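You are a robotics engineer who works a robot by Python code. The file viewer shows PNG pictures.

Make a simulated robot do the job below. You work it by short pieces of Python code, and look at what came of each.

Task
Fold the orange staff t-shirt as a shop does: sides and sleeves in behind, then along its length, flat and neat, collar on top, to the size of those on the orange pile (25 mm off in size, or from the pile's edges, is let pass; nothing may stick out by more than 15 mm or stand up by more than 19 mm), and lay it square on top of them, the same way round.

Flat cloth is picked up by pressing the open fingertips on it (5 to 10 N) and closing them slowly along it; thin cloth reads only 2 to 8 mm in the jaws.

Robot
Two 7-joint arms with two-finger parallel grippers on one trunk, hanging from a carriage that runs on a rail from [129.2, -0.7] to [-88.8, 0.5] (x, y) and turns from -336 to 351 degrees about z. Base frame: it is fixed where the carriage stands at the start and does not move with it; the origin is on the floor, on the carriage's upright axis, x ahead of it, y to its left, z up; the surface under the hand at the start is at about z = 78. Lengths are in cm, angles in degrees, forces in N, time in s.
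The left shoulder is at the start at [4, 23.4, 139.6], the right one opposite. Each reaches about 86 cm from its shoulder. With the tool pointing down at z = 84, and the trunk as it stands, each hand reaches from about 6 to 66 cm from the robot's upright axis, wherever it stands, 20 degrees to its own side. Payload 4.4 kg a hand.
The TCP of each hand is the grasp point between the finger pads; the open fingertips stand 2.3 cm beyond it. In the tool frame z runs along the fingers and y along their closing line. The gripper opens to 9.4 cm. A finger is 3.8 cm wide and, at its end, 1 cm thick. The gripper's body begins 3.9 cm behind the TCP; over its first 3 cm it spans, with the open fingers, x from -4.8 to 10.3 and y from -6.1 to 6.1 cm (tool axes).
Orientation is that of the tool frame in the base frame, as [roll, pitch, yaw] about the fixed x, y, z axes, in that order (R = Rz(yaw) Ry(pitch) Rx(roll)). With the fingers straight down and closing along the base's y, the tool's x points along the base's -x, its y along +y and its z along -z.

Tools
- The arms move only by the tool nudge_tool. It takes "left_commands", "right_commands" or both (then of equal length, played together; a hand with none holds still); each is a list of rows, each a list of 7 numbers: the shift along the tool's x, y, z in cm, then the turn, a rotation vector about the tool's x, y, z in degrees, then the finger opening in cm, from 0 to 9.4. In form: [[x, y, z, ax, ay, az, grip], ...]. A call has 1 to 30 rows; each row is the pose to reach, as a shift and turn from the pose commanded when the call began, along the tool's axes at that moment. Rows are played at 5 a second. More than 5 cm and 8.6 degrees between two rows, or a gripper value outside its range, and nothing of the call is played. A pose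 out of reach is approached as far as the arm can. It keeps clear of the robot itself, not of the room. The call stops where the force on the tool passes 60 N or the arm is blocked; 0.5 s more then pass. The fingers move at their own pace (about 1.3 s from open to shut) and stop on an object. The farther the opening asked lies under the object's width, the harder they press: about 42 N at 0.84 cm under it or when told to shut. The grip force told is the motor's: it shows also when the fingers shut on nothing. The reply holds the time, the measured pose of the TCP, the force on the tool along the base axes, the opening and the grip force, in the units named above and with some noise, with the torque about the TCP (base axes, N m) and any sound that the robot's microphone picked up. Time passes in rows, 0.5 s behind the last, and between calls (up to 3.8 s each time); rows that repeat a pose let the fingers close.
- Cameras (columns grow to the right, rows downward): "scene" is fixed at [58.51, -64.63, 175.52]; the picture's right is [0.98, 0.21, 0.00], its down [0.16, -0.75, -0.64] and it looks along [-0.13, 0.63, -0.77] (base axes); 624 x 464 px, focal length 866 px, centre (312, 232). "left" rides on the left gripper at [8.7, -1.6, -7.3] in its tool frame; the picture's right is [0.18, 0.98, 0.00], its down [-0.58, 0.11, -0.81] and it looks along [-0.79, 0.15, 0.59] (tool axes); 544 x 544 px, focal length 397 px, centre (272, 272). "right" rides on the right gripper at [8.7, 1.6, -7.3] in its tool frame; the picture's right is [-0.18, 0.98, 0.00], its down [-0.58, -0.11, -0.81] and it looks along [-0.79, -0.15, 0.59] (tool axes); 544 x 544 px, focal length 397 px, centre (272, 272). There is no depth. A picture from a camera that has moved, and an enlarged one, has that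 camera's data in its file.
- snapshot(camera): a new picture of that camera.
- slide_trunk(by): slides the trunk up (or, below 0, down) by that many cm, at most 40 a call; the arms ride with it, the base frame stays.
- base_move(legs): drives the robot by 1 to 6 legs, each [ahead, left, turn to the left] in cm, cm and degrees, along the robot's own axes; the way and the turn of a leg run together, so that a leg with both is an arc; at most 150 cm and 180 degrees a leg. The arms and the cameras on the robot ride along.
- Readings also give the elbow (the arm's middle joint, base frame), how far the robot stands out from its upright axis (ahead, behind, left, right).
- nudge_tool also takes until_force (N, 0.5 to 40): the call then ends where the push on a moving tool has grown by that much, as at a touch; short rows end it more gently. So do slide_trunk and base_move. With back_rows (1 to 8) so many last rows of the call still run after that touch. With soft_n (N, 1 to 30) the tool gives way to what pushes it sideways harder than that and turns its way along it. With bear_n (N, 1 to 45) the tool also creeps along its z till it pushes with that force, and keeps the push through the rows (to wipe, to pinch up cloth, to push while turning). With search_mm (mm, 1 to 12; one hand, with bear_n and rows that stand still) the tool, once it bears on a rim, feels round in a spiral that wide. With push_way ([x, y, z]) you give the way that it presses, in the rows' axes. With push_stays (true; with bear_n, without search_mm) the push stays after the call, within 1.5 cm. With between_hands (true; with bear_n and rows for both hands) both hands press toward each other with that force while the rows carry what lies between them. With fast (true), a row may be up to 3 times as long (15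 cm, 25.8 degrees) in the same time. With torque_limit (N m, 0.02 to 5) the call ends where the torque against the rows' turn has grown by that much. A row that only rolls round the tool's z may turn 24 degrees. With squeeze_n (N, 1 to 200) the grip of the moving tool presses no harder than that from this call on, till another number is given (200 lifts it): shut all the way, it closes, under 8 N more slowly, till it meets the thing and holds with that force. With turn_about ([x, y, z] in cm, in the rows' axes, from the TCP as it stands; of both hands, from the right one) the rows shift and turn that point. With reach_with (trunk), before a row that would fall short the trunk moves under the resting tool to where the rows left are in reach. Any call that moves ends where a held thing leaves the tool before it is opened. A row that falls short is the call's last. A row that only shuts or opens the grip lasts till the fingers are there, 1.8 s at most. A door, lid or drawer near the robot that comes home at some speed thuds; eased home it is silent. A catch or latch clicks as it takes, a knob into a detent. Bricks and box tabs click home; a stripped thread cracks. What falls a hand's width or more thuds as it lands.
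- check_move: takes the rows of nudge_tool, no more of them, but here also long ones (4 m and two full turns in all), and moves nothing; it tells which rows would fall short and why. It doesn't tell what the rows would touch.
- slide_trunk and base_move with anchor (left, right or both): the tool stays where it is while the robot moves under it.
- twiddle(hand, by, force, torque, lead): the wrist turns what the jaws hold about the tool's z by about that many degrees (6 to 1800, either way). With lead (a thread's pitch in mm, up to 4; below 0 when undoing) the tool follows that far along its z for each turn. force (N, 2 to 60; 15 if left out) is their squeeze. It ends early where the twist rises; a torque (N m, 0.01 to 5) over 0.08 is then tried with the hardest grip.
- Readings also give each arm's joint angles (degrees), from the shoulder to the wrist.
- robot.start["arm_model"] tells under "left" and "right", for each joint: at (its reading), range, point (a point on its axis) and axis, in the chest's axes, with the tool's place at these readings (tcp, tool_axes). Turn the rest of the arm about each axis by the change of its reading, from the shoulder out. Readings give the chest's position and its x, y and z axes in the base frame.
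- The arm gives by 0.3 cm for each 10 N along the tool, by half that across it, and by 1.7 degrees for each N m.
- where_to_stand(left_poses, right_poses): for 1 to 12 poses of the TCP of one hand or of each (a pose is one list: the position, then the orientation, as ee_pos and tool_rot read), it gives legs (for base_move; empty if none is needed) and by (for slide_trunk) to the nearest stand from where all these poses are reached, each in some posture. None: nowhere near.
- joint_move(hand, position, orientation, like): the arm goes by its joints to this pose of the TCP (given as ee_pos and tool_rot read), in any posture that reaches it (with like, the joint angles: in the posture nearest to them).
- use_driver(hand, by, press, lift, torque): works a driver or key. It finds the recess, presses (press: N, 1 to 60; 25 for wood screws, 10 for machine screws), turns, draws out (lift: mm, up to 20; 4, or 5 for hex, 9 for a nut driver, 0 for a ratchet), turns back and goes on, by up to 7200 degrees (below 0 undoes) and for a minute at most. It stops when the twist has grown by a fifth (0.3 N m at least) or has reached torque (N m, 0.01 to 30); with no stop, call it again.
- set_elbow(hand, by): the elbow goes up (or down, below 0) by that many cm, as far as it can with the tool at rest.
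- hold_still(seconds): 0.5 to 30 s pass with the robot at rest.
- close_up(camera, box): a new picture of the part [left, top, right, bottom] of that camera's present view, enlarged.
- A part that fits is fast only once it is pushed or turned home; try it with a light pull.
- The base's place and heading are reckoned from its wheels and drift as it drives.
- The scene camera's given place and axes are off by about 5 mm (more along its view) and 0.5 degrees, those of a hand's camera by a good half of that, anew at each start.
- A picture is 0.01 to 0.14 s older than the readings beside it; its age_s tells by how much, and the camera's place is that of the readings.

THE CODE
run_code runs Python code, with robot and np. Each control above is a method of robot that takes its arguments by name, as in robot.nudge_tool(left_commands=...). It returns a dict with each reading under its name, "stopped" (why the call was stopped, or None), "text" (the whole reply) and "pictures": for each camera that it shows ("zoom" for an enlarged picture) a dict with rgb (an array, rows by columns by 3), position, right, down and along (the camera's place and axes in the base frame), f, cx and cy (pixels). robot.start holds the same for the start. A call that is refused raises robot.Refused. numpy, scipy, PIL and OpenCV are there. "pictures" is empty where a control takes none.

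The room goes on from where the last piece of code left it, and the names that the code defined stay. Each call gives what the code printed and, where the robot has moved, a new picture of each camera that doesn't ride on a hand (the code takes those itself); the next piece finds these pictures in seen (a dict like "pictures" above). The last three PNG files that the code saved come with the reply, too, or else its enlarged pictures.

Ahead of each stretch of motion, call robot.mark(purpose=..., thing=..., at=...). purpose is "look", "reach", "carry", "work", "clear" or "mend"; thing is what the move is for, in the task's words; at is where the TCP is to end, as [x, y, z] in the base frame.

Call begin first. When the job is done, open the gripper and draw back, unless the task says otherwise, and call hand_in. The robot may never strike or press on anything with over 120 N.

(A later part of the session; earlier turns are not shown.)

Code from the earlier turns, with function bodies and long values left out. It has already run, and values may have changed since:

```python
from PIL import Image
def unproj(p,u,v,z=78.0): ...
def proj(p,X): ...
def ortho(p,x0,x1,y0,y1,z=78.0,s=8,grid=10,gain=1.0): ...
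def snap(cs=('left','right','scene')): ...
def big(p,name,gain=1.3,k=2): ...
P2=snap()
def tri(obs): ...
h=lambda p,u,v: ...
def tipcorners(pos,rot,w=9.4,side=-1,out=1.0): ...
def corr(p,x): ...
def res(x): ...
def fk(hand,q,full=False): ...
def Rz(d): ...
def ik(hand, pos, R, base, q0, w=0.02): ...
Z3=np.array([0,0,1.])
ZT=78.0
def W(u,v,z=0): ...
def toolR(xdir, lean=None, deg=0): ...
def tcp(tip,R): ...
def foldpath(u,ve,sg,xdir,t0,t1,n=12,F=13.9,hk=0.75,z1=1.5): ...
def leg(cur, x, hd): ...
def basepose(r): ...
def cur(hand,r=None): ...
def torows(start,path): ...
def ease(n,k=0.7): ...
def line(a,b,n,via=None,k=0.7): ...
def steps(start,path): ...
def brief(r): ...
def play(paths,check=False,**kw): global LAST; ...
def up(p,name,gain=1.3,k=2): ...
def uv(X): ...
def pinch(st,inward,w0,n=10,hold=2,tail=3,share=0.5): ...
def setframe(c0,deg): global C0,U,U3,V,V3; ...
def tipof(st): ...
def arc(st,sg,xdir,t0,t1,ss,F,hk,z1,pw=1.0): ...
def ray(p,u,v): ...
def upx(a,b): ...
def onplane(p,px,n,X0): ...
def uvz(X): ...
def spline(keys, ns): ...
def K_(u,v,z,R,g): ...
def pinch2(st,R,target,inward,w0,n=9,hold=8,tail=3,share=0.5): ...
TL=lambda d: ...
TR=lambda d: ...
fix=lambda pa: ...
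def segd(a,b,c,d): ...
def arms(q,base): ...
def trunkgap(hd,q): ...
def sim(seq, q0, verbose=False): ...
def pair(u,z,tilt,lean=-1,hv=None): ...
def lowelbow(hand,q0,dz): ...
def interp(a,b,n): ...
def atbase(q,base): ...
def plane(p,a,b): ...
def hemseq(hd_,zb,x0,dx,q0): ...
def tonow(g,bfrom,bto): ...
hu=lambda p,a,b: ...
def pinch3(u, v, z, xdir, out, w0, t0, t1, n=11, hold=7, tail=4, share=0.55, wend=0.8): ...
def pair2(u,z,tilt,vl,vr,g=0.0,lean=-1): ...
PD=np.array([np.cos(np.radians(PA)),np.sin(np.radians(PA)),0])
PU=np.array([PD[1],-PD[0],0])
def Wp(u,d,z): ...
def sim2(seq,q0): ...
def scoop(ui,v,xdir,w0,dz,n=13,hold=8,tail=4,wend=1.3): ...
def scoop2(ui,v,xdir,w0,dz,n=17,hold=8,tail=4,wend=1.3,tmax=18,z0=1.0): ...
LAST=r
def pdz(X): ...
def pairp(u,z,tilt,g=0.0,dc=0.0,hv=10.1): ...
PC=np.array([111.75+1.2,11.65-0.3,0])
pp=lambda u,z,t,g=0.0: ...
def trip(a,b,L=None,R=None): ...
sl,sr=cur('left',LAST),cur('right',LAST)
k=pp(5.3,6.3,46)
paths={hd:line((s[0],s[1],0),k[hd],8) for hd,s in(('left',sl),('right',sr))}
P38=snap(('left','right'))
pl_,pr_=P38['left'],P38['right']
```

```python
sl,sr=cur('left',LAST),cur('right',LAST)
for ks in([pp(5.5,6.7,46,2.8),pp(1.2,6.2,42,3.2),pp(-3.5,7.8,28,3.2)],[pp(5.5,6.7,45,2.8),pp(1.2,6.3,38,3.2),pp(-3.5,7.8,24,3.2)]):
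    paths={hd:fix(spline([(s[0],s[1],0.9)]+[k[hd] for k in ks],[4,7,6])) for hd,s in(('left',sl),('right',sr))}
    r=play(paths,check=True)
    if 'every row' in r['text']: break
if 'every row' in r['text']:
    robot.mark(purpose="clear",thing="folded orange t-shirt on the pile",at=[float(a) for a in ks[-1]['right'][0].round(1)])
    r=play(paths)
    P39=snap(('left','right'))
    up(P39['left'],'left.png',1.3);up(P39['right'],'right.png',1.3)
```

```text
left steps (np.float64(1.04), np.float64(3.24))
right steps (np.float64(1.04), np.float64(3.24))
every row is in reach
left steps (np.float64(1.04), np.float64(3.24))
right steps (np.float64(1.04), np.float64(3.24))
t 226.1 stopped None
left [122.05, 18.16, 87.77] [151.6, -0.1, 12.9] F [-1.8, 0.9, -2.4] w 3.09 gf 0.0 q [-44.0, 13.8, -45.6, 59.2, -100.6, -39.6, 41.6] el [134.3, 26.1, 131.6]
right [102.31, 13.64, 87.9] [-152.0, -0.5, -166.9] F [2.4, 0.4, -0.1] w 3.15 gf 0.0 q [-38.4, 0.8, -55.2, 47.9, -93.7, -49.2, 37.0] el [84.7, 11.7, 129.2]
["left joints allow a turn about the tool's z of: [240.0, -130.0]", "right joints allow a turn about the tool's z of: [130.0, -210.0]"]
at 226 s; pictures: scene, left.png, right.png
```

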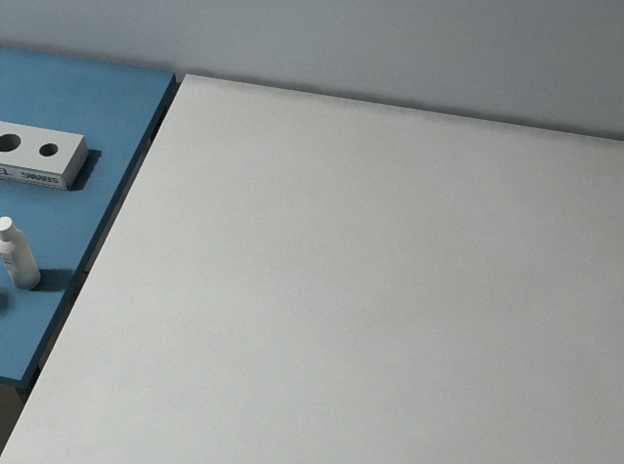

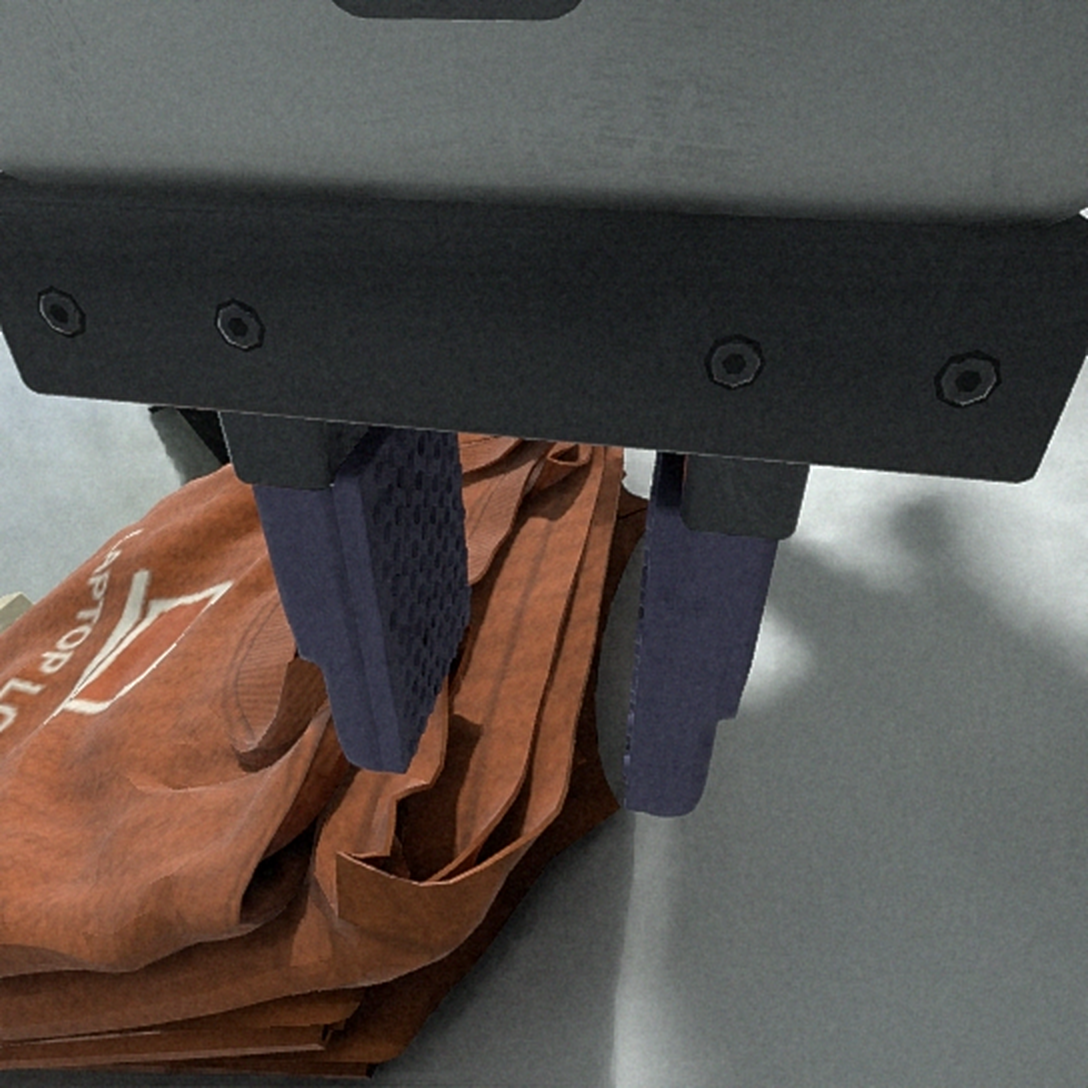

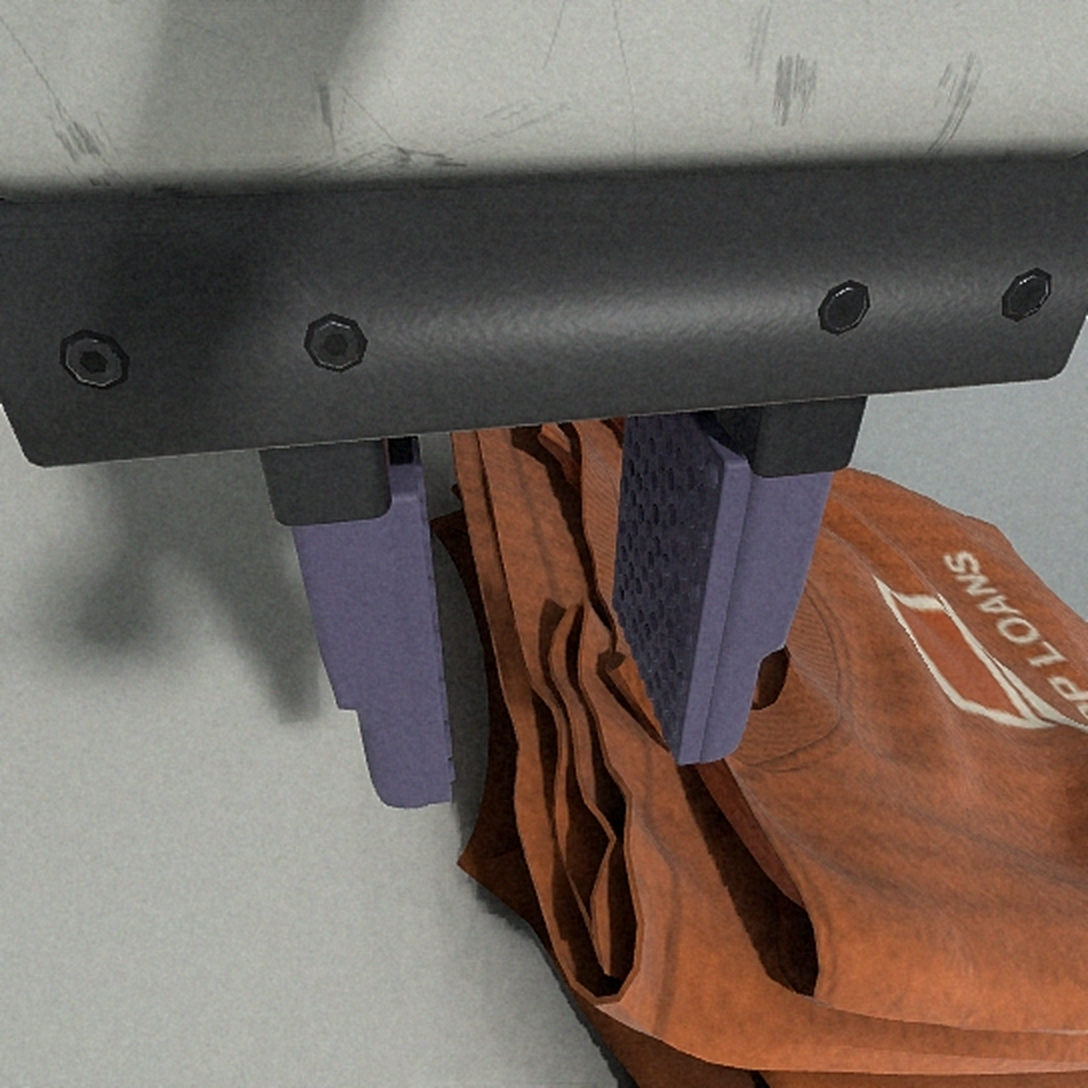

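```python
pl_,pr_=P39['left'],P39['right']
r=robot.close_up(camera='left',box=[200,0,544,344]); up(r['pictures']['zoom'],'z1.png',1.5);ZL=r['pictures']['zoom']
r=robot.close_up(camera='right',box=[0,0,344,344]); up(r['pictures']['zoom'],'z2.png',1.5);ZR=r['pictures']['zoom']
print('P',trip((48,660),(1068,693)),'screen TL/TR',trip((108,707),(875,577)),trip((232,581),(958,703)))
for nm,p,a,zs in[('L shoulder corner',pl_,(242,922),(82.5,83.5,84.5)),('L hem corner',pl_,(340,853),(83,84,85)),('L hem low',pl_,(530,838),(81,82,83)),('L hem mid',pl_,(600,610),(81,82,83)),('L neck',pl_,(320,735),(83,84)),
                 ('R shoulder corner',pr_,(815,993),(82.5,83.5,84.5)),('R hem corner',pr_,(600,1000),(82,83,84)),('R hem low',pr_,(518,800),(81,82,83)),('R flap',pr_,(628,800),(82,83,84)),('R low tip',pr_,(458,863),(78.2,)),('L low tip',pl_,(622,808),(78.2,))]:
    print(nm,[pdz(unproj(p,*upx(*a),z)) for z in zs])
```

```text
P (array([23.56, -0.68,  6.24]), [0.11, 0.11]) screen TL/TR (array([15.82,  3.77,  5.96]), [0.01, 0.01]) (array([15.02, -3.14,  5.69]), [0.04, 0.04])
L shoulder corner [array([ 5.54, 11.5 ,  4.5 ]), array([ 4.17, 12.2 ,  5.5 ]), array([ 2.79, 12.91,  6.5 ])]
L hem corner [array([ 2.87, 10.54,  5.  ]), array([ 1.68, 11.37,  6.  ]), array([ 0.5 , 12.21,  7.  ])]
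L hem low [array([-0.37,  9.33,  3.  ]), array([-1.1 , 10.13,  4.  ]), array([-1.83, 10.92,  5.  ])]
L hem mid [array([-1.03,  2.01,  3.  ]), array([-1.71,  3.4 ,  4.  ]), array([-2.38,  4.78,  5.  ])]
L neck [array([5.49, 6.71, 5.  ]), array([4.05, 7.91, 6.  ])]
R shoulder corner [array([  3.69, -12.56,   4.5 ]), array([  2.51, -13.1 ,   5.5 ]), array([  1.33, -13.64,   6.5 ])]
R hem corner [array([ -0.96, -12.67,   4.  ]), array([ -1.69, -13.17,   5.  ]), array([ -2.43, -13.68,   6.  ])]
R hem low [array([-1.22, -7.95,  3.  ]), array([-1.87, -8.79,  4.  ]), array([-2.53, -9.63,  5.  ])]
R flap [array([ 1.01, -8.27,  4.  ]), array([ 0.11, -9.16,  5.  ]), array([ -0.79, -10.04,   6.  ])]
R low tip [array([-1.39, -7.74,  0.2 ])]
L low tip [array([-0.94,  6.65,  0.2 ])]
at 226 s; pictures: z1.png, z2.png
```

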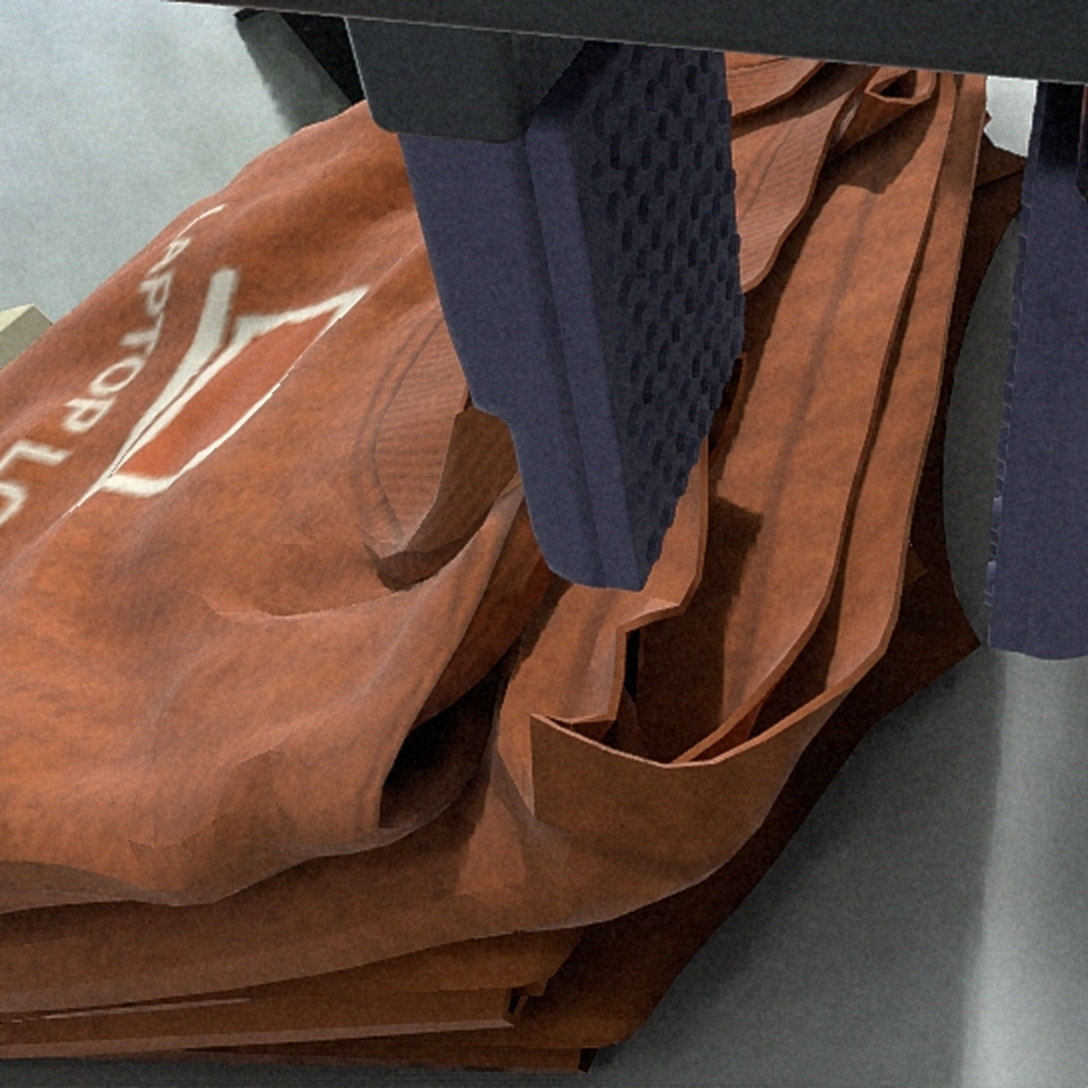

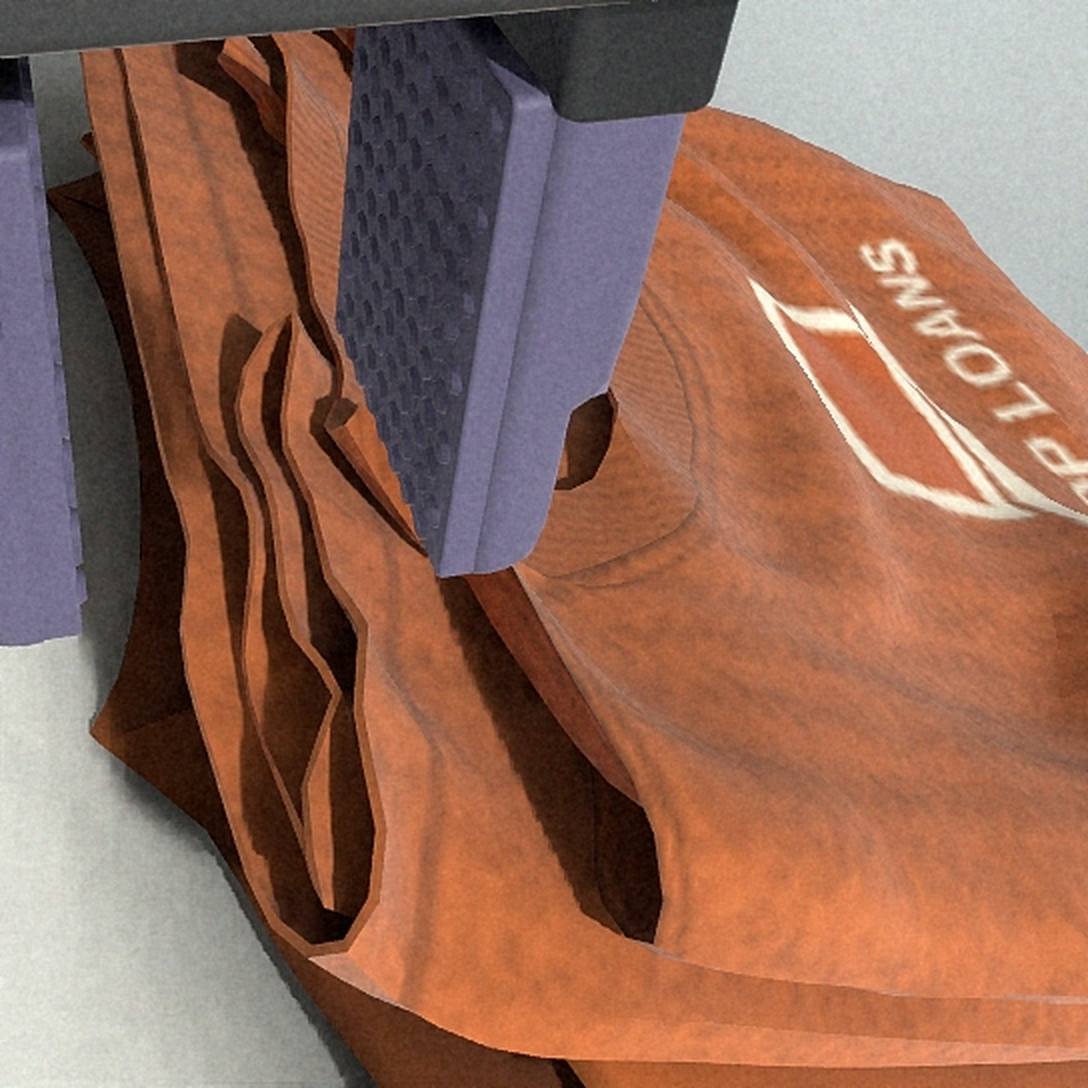

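```python
def low(hd,u,d,z,tilt,w,g=None):
    # pose whose lower (collar-side) finger has its inner tip edge at (u,d,z)
    sg=1 if hd=='left' else -1;t=np.radians(tilt);R=toolR(sg*PD,-PU,tilt)
    return (tcp(Wp(u+w/2*np.cos(t),d,z+w/2*np.sin(t)),R),R,w if g is None else g)
sl,sr=cur('left',LAST),cur('right',LAST)
DL,DR=10.2,-10.6
g={'left':low('left',0.6,DL,7.9,38,4.2),'right':low('right',0.0,DR,7.2,38,4.2)}
paths={hd:line(s,g[hd],7,via=(s[0]+g[hd][0])/2+Z3*1.2) for hd,s in(('left',sl),('right',sr))}
r=play(paths,check=True)
if 'every row' in r['text']:
    robot.mark(purpose="mend",thing="shoulders of the orange t-shirt, to draw them over the hem",at=[float(a) for a in g['right'][0].round(1)])
    r=play(paths)
    P40=snap(('left','right'))
    up(P40['left'],'left.png',1.4);up(P40['right'],'right.png',1.4)
```

```text
left steps (np.float64(1.11), np.float64(1.91))
right steps (np.float64(0.98), np.float64(1.99))
every row is in reach
left steps (np.float64(1.11), np.float64(1.91))
right steps (np.float64(0.98), np.float64(1.99))
t 228.1 stopped None
left [123.1, 12.86, 89.02] [142.4, 0.0, 12.9] F [-3.0, 2.6, -2.1] w 4.29 gf 0.1 q [-42.2, 15.3, -46.5, 63.5, -104.2, -44.2, 43.3] el [135.5, 25.4, 131.0]
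right [102.67, 8.67, 88.25] [-142.2, 0.2, -166.9] F [1.3, 0.3, -1.6] w 4.24 gf 0.0 q [-35.4, 2.6, -57.2, 49.3, -98.8, -54.1, 41.8] el [84.0, 10.0, 128.1]
["left joints allow a turn about the tool's z of: [240.0, -130.0]", "right joints allow a turn about the tool's z of: [130.0, -220.0]"]
at 228 s; pictures: scene, left.png, right.png
```

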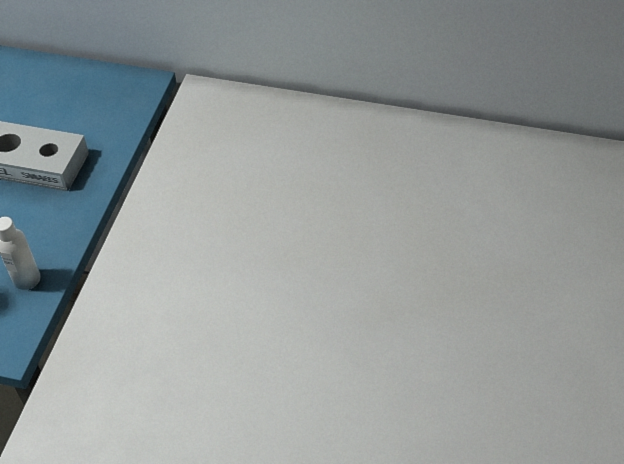

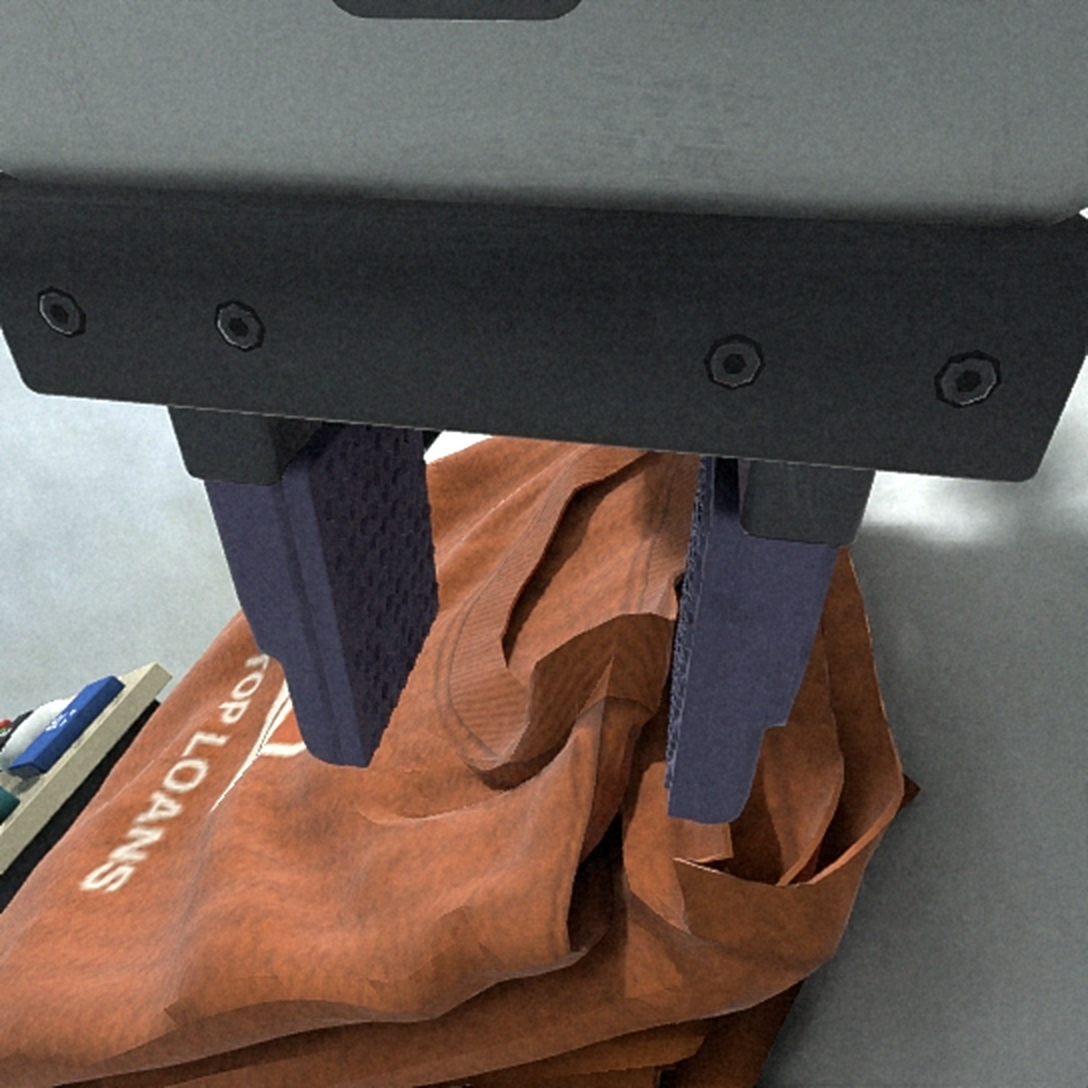

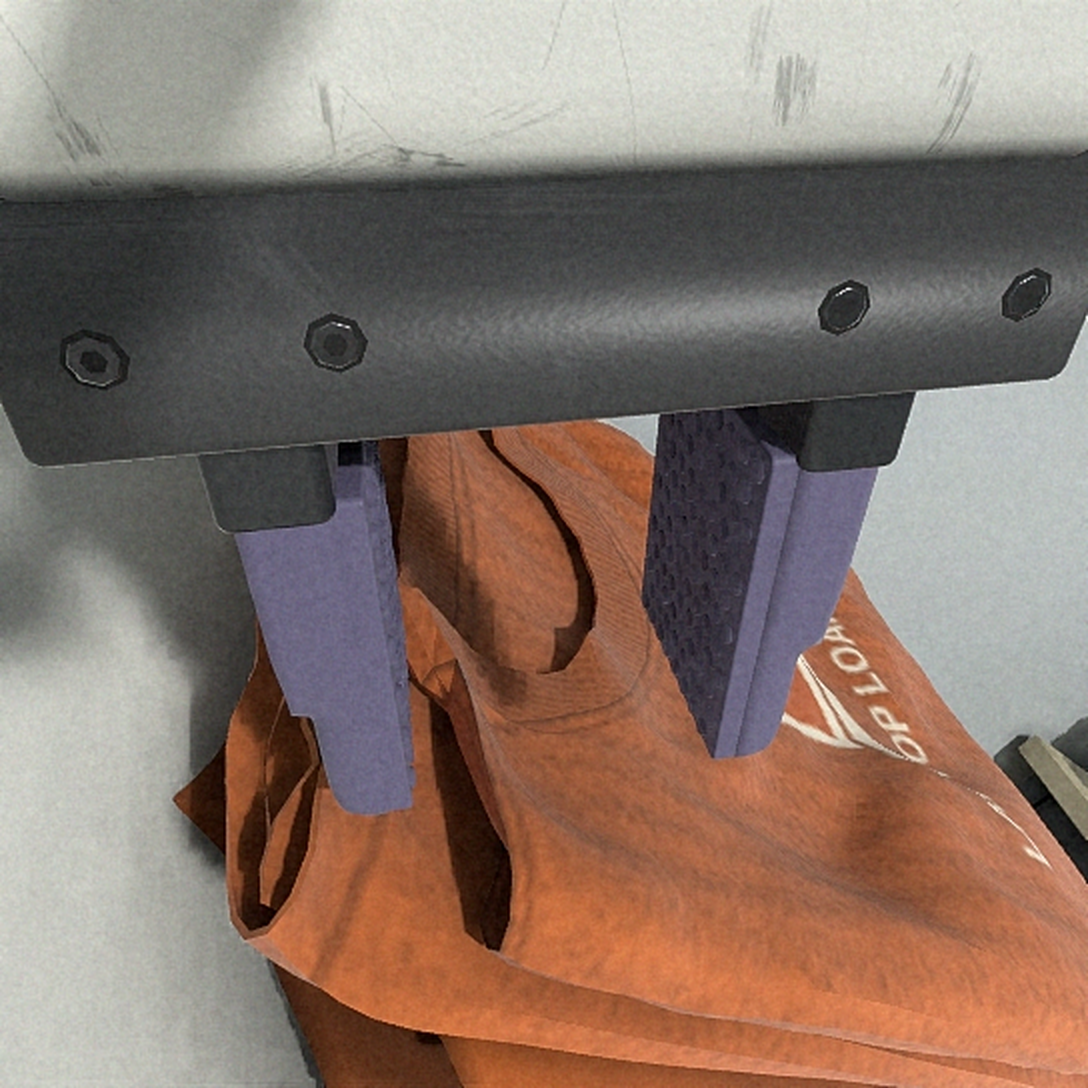

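```python
P41=snap(('left','right'))
up(P41['left'],'l.png',1.3);up(P41['right'],'r.png',1.3)
for nm,hd,a,b in (('L shoulder','left',(242,922),(570,950)),('L hem','left',(340,853),(675,858)),('R shoulder','right',(815,993),(500,950)),('R hem','right',(600,1000),(250,938))):
    X,e=tri([hu(P39[hd],*a),hu(P40[hd],*b)]);print(nm,pdz(X),e)
for hd in('left','right'):
    print(hd,pdz(P41[hd]['position']),pdz(P39[hd]['position']))
```

```text
L shoulder [ 3.78 12.4   5.79] [0.01, 0.01]
L hem [ 1.64 11.38  6.04] [0.02, 0.02]
R shoulder [  2.51 -13.11   5.48] [0.03, 0.03]
R hem [ -0.8  -12.56   3.74] [0.03, 0.03]
left [-4.88 19.04 15.76] [-9.44 19.17 15.39]
right [ -5.48 -19.42  15.  ] [ -9.49 -18.59  15.67]
at 228 s; pictures: l.png, r.png
```

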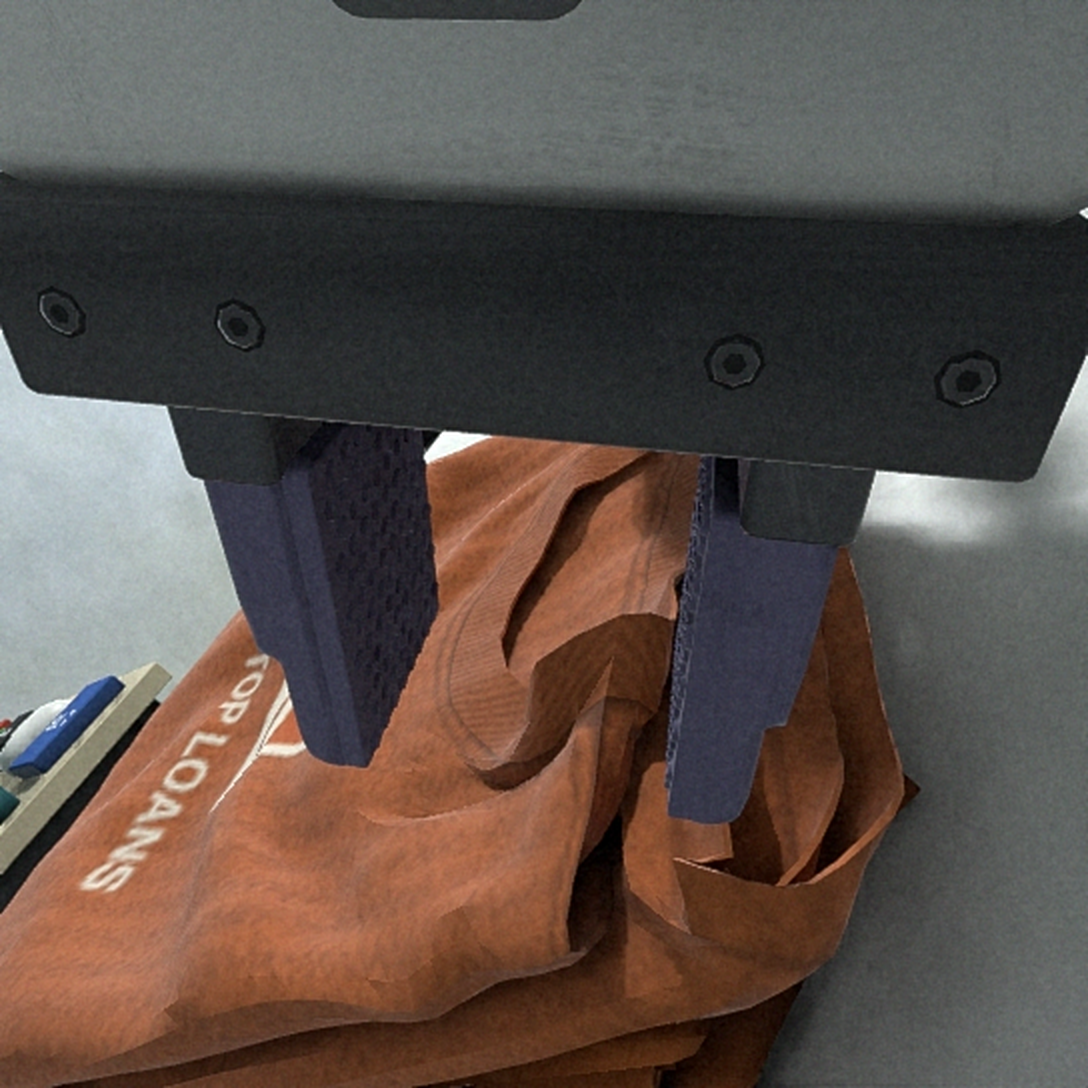

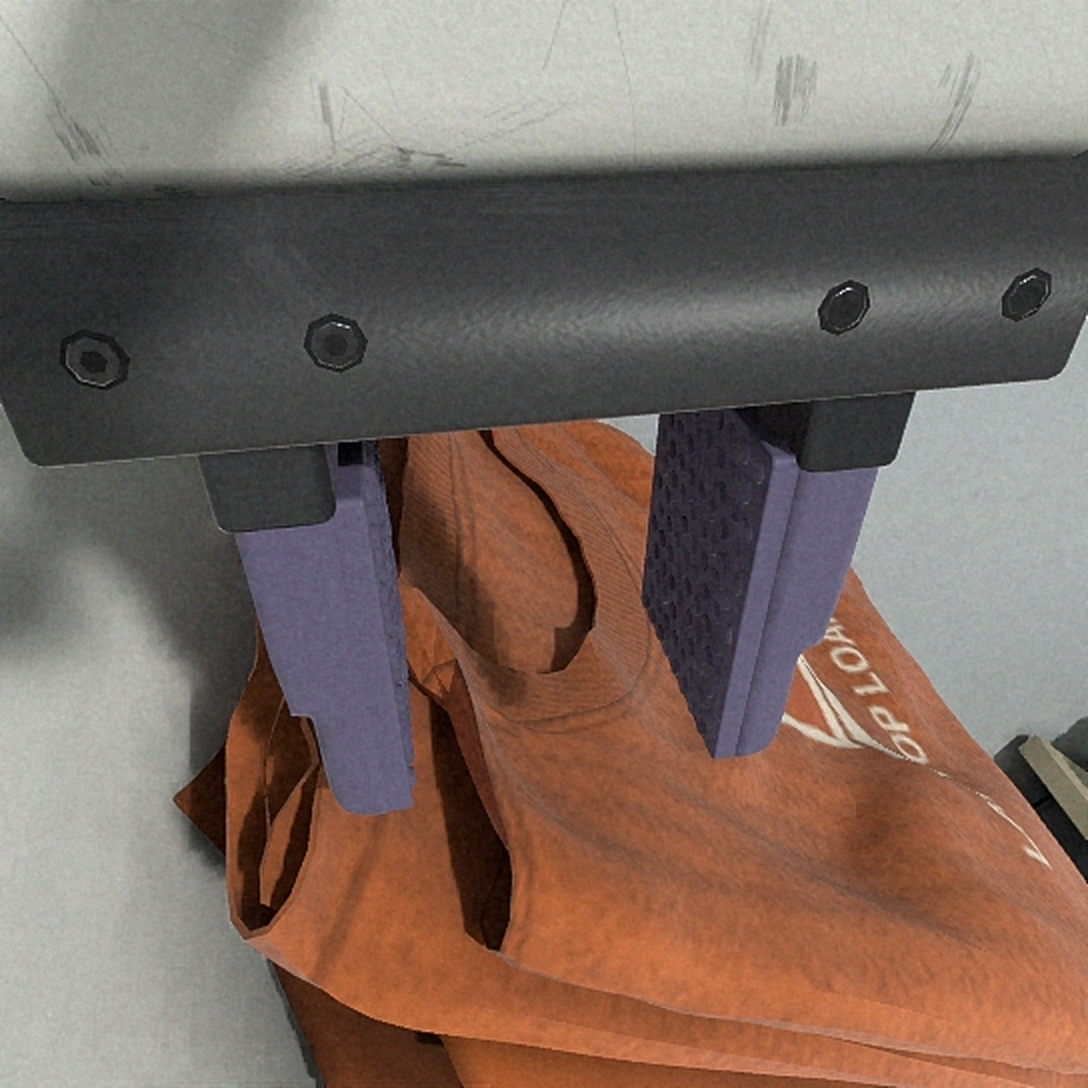

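```python
zl=robot.close_up(camera='left',box=[60,0,330,270])['pictures']['zoom']
zr=robot.close_up(camera='right',box=[220,0,490,270])['pictures']['zoom']
print(zl['rgb'].shape)
up(zl,'l.png',1.6);up(zr,'r.png',1.4)
```

```text
(544, 544, 3)
at 228 s; pictures: l.png, r.png
```

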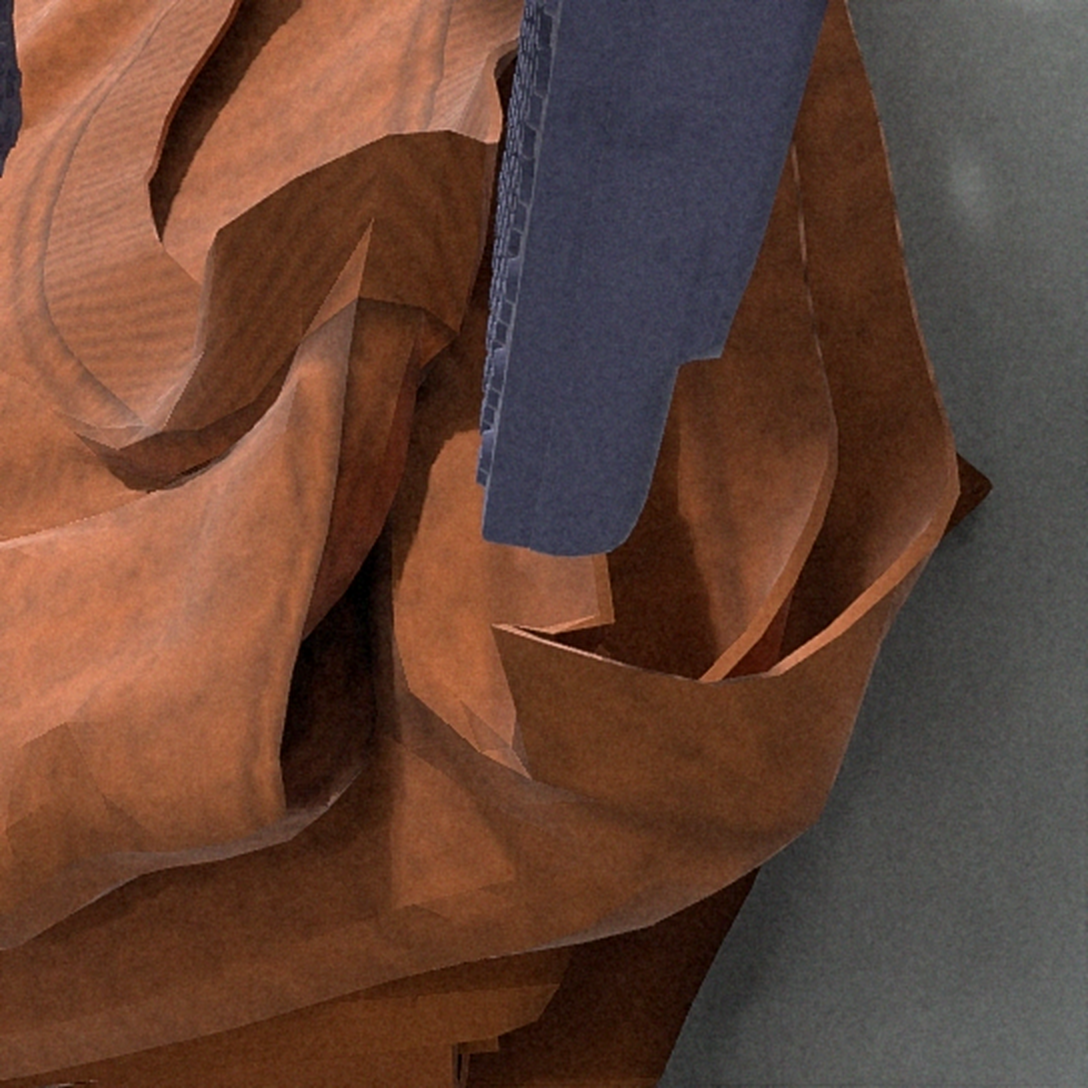

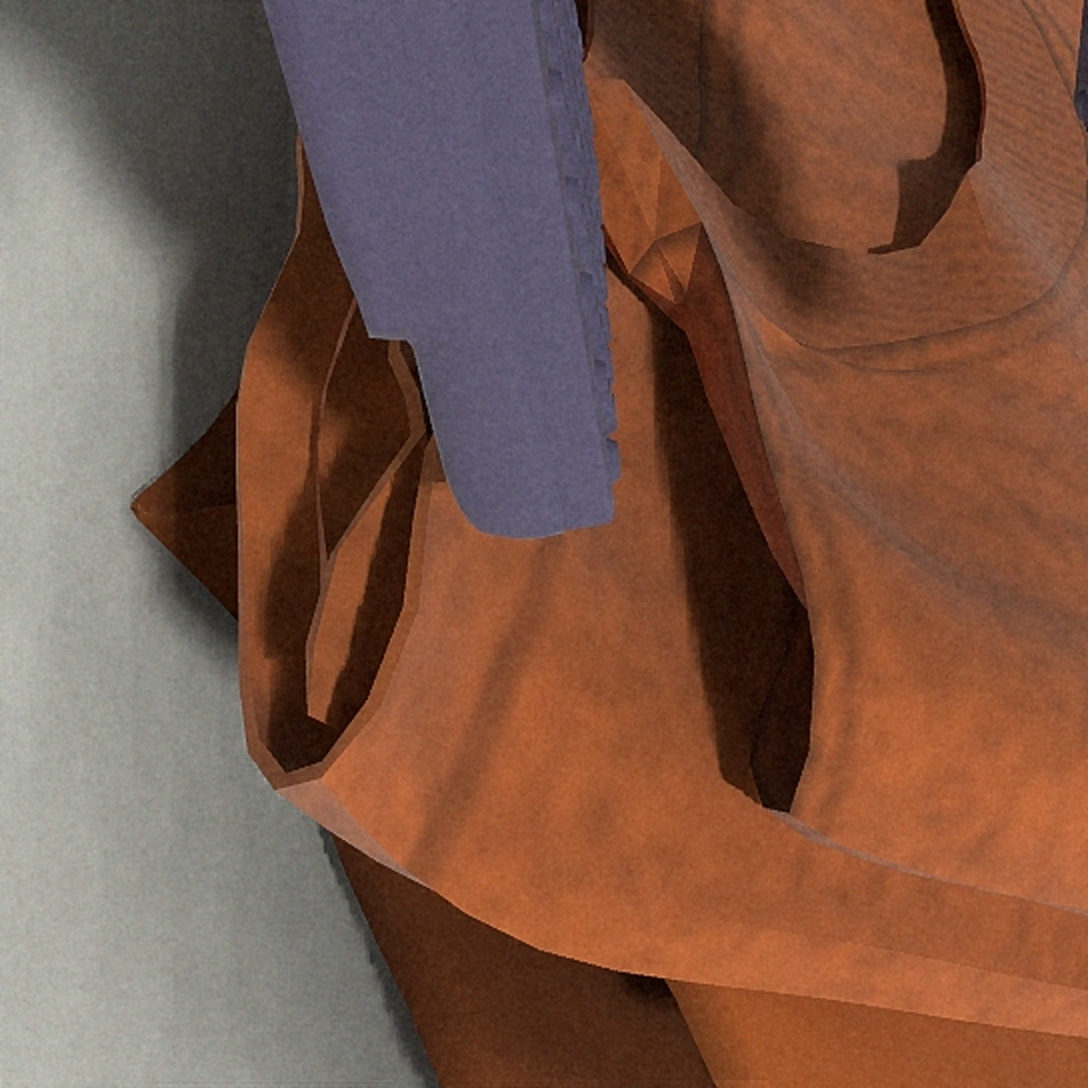

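```python
import cv2
from scipy.ndimage import uniform_filter, gaussian_filter
def proj(p,X):
    X=np.asarray(X,float)-np.array(p['position'])
    zc=X@np.array(p['along'])
    return p['cx']+p['f']*(X@np.array(p['right']))/zc, p['cy']+p['f']*(X@np.array(p['down']))/zc
def sweep(ref,others,zs,win=15):
    H,W=ref['rgb'].shape[:2]
    vv,uu=np.mgrid[0:H,0:W].astype(float)
    D=np.array(ref['along'])+((uu+.5-ref['cx'])/ref['f'])[...,None]*np.array(ref['right'])+((vv+.5-ref['cy'])/ref['f'])[...,None]*np.array(ref['down'])
    o=np.array(ref['position'])
    def feat(p):
        g=np.log(p['rgb'][...,0].astype(np.float32)+8);return gaussian_filter(g,1.0)-gaussian_filter(g,5)
    A=feat(ref);Bs=[feat(p) for p in others]
    S=[]
    for z in zs:
        t=(ZT+z-o[2])/D[...,2];X=o+t[...,None]*D;s=0
        for p,B in zip(others,Bs):
            a,b=proj(p,X);Bw=cv2.remap(B,(a-.5).astype(np.float32),(b-.5).astype(np.float32),cv2.INTER_LINEAR)
            At=np.tanh(A/0.02);Bt=np.tanh(Bw/0.02)
            s=s+uniform_filter(At*Bt,win)/np.sqrt(np.maximum(uniform_filter(At*At,win)*uniform_filter(Bt*Bt,win),1e-9))
        S.append(s/len(others))
    S=np.array(S);k=S.argmax(0);Z=np.array(zs)[k];t=(ZT+Z-o[2])/D[...,2];X=o+t[...,None]*D
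    return Z,S.max(0),X
def annot(p,Z,S,X,name,box,step=22,thr=0.6,k=4,gain=1.5):
    from PIL import ImageDraw
    a=np.clip(p['rgb'].astype(float)*gain,0,255).astype('u1')[box[1]:box[3],box[0]:box[2]][::-1,::-1]
    im=Image.fromarray(a).resize((a.shape[1]*k,a.shape[0]*k),Image.LANCZOS);dr=ImageDraw.Draw(im)
    for v in range(box[1]+8,box[3],step):
        for u_ in range(box[0]+8,box[2],step):
            r,g,b=p['rgb'][v,u_].astype(int)
            if S[v,u_]>thr and r>1.4*b:
                q=pdz(X[v,u_]);x=(box[2]-u_-.5)*k;y=(box[3]-v-.5)*k
                dr.ellipse([x-2,y-2,x+2,y+2],fill=(0,255,0));dr.text((x+3,y-6),'%.1f,%.1f\nz%.1f'%tuple(q),fill=(255,255,255))
    im.save(name)
zs=np.arange(1.5,9.01,0.1)
SL=sweep(P41['left'],[P39['left']],zs,19);SR=sweep(P41['right'],[P39['right']],zs,19)
annot(P41['left'],*SL,'l.png',[60,0,330,270],16,0.55);annot(P41['right'],*SR,'r.png',[220,0,490,270],16,0.55,gain=1.2)
up(P39['left'],'a.png',1.4)
```

```text
at 228 s; pictures: l.png, r.png, a.png
```

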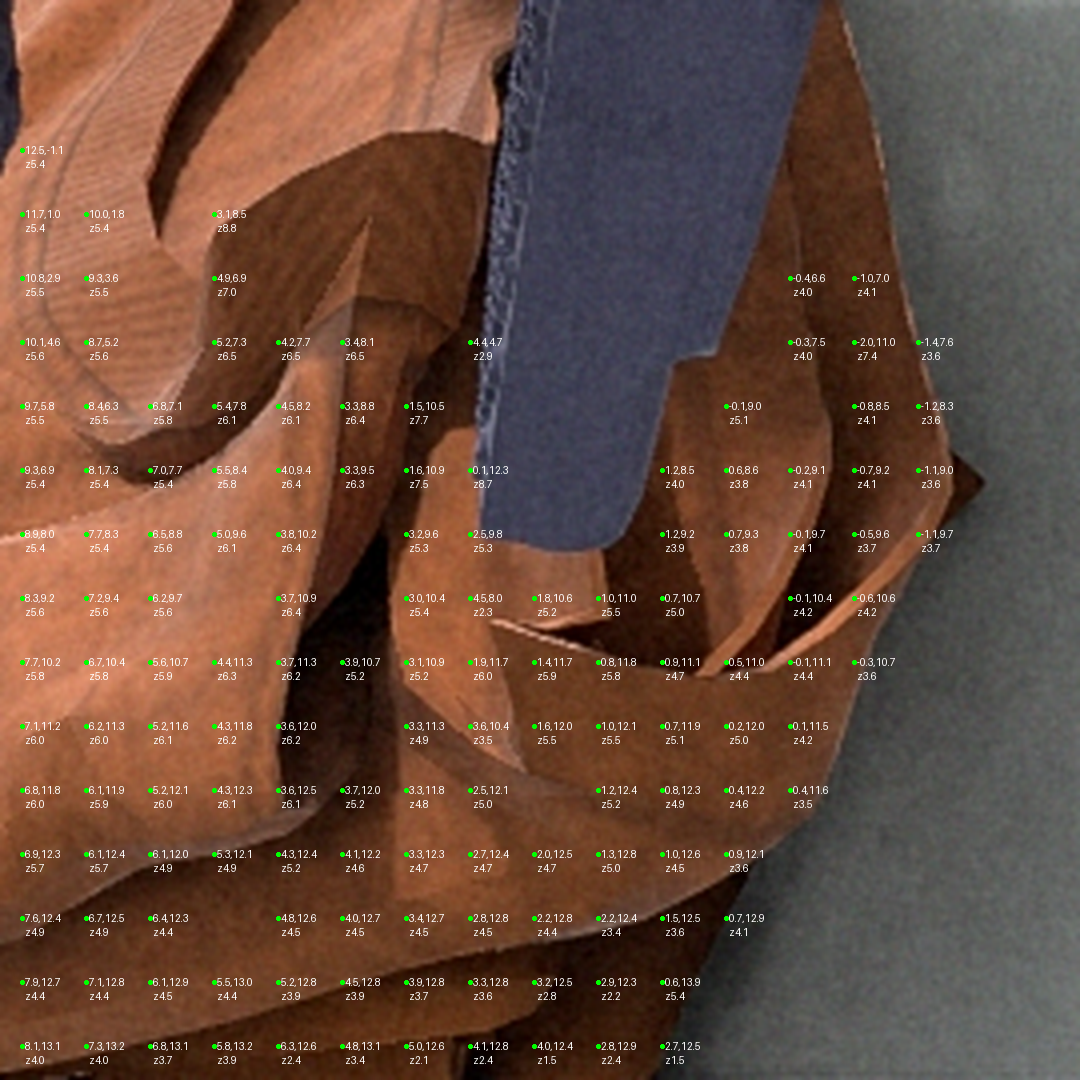

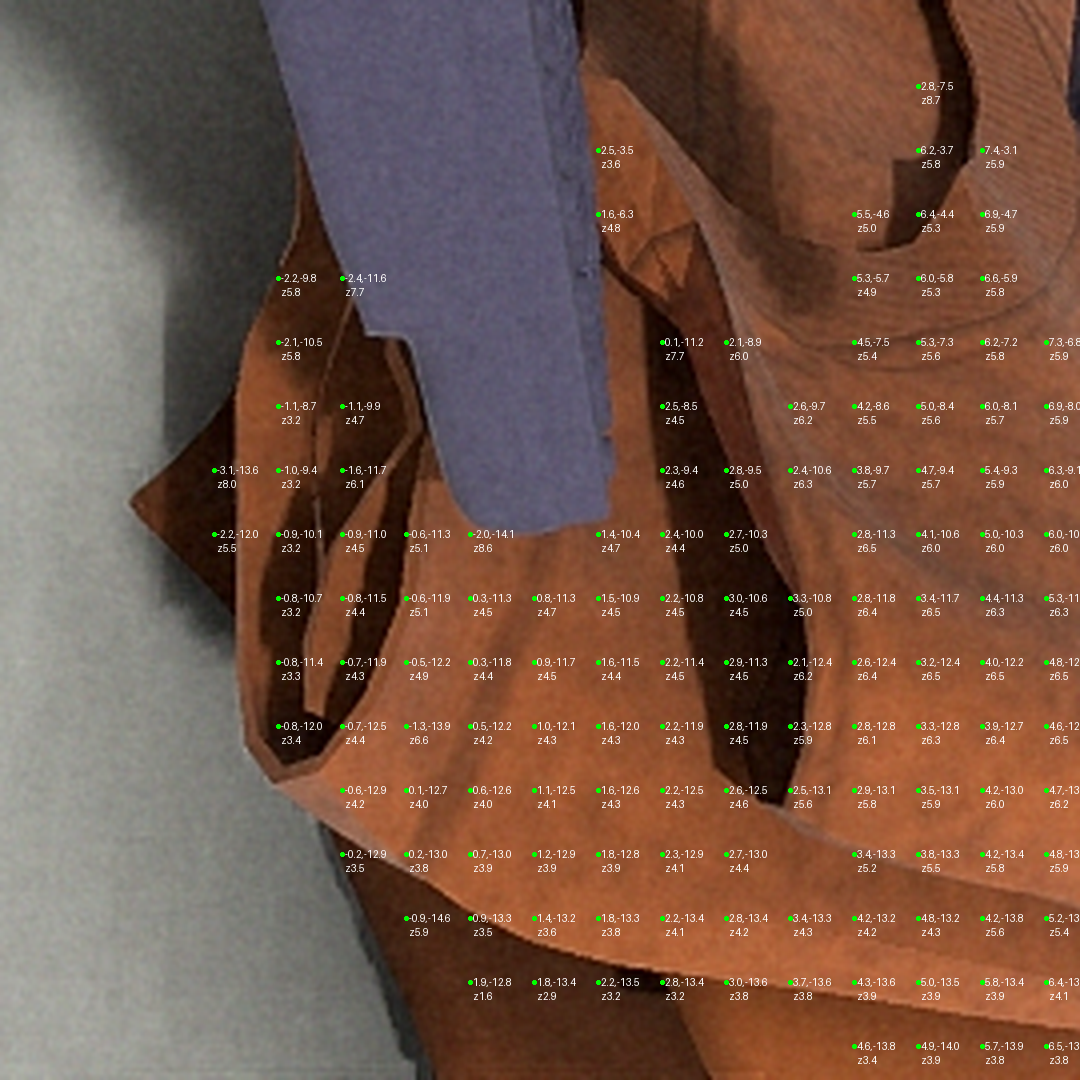

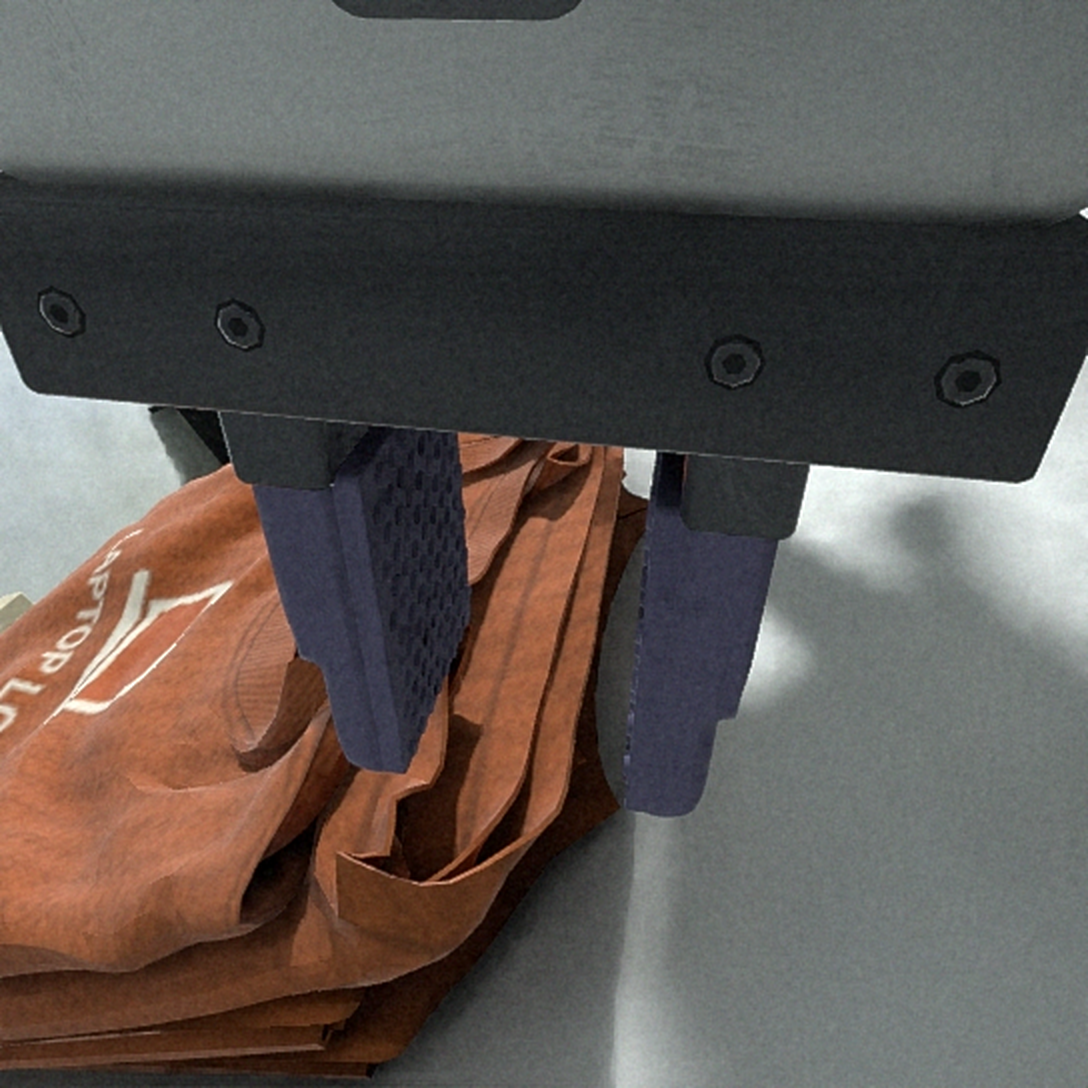

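```python
def planA():
    kl=[cur('left',LAST),low('left',2.7,DL,6.15,38,4.2),low('left',3.7,DL,5.7,38,4.0),low('left',5.2,DL,5.4,38,3.6)]
    kr=[cur('right',LAST),low('right',1.0,DR,5.5,38,4.2),low('right',2.3,DR,5.15,38,4.0),low('right',4.1,DR,5.05,38,3.6)]
    return {'left':spline(kl,[4,3,4]),'right':spline(kr,[4,3,4])}
pa=planA()
r=play(pa,check=True)
if 'every row' in r['text']:
    robot.mark(purpose='mend',thing='shoulders of the orange t-shirt',at=pa['left'][-1][0].round(1).tolist())
    play(pa)
    P42=snap(('left','right'))
    up(P42['left'],'l.png',1.4);up(P42['right'],'r.png',1.3)
    for hd in('left','right'): print(hd,pdz(tipof(cur(hd,LAST))),pdz(tipof(pa[hd][-1])))
```

```text
left steps (np.float64(0.92), np.float64(0.14))
right steps (np.float64(0.63), np.float64(0.1))
every row is in reach
left steps (np.float64(0.92), np.float64(0.14))
right steps (np.float64(0.63), np.float64(0.1))
t 230.8 stopped None
left [124.05, 8.59, 86.29] [141.9, 0.0, 13.3] F [-2.9, 2.6, -1.6] w 3.6 gf 0.3 q [-36.5, 13.5, -46.1, 58.9, -103.0, -41.7, 44.1] el [135.0, 22.3, 128.71]
right [103.53, 5.01, 85.97] [-141.8, 0.2, -167.3] F [2.7, 0.4, 0.5] w 3.64 gf 0.3 q [-30.7, 0.9, -56.6, 44.8, -97.9, -52.0, 43.3] el [85.7, 7.6, 126.5]
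["left joints allow a turn about the tool's z of: [240.0, -130.0]", "right joints allow a turn about the tool's z of: [130.0, -220.0]"]
left [ 6.61 10.2   6.48] [ 6.62 10.2   6.51]
right [  5.48 -10.61   6.16] [  5.52 -10.6    6.16]
at 231 s; pictures: scene, l.png, r.png
```

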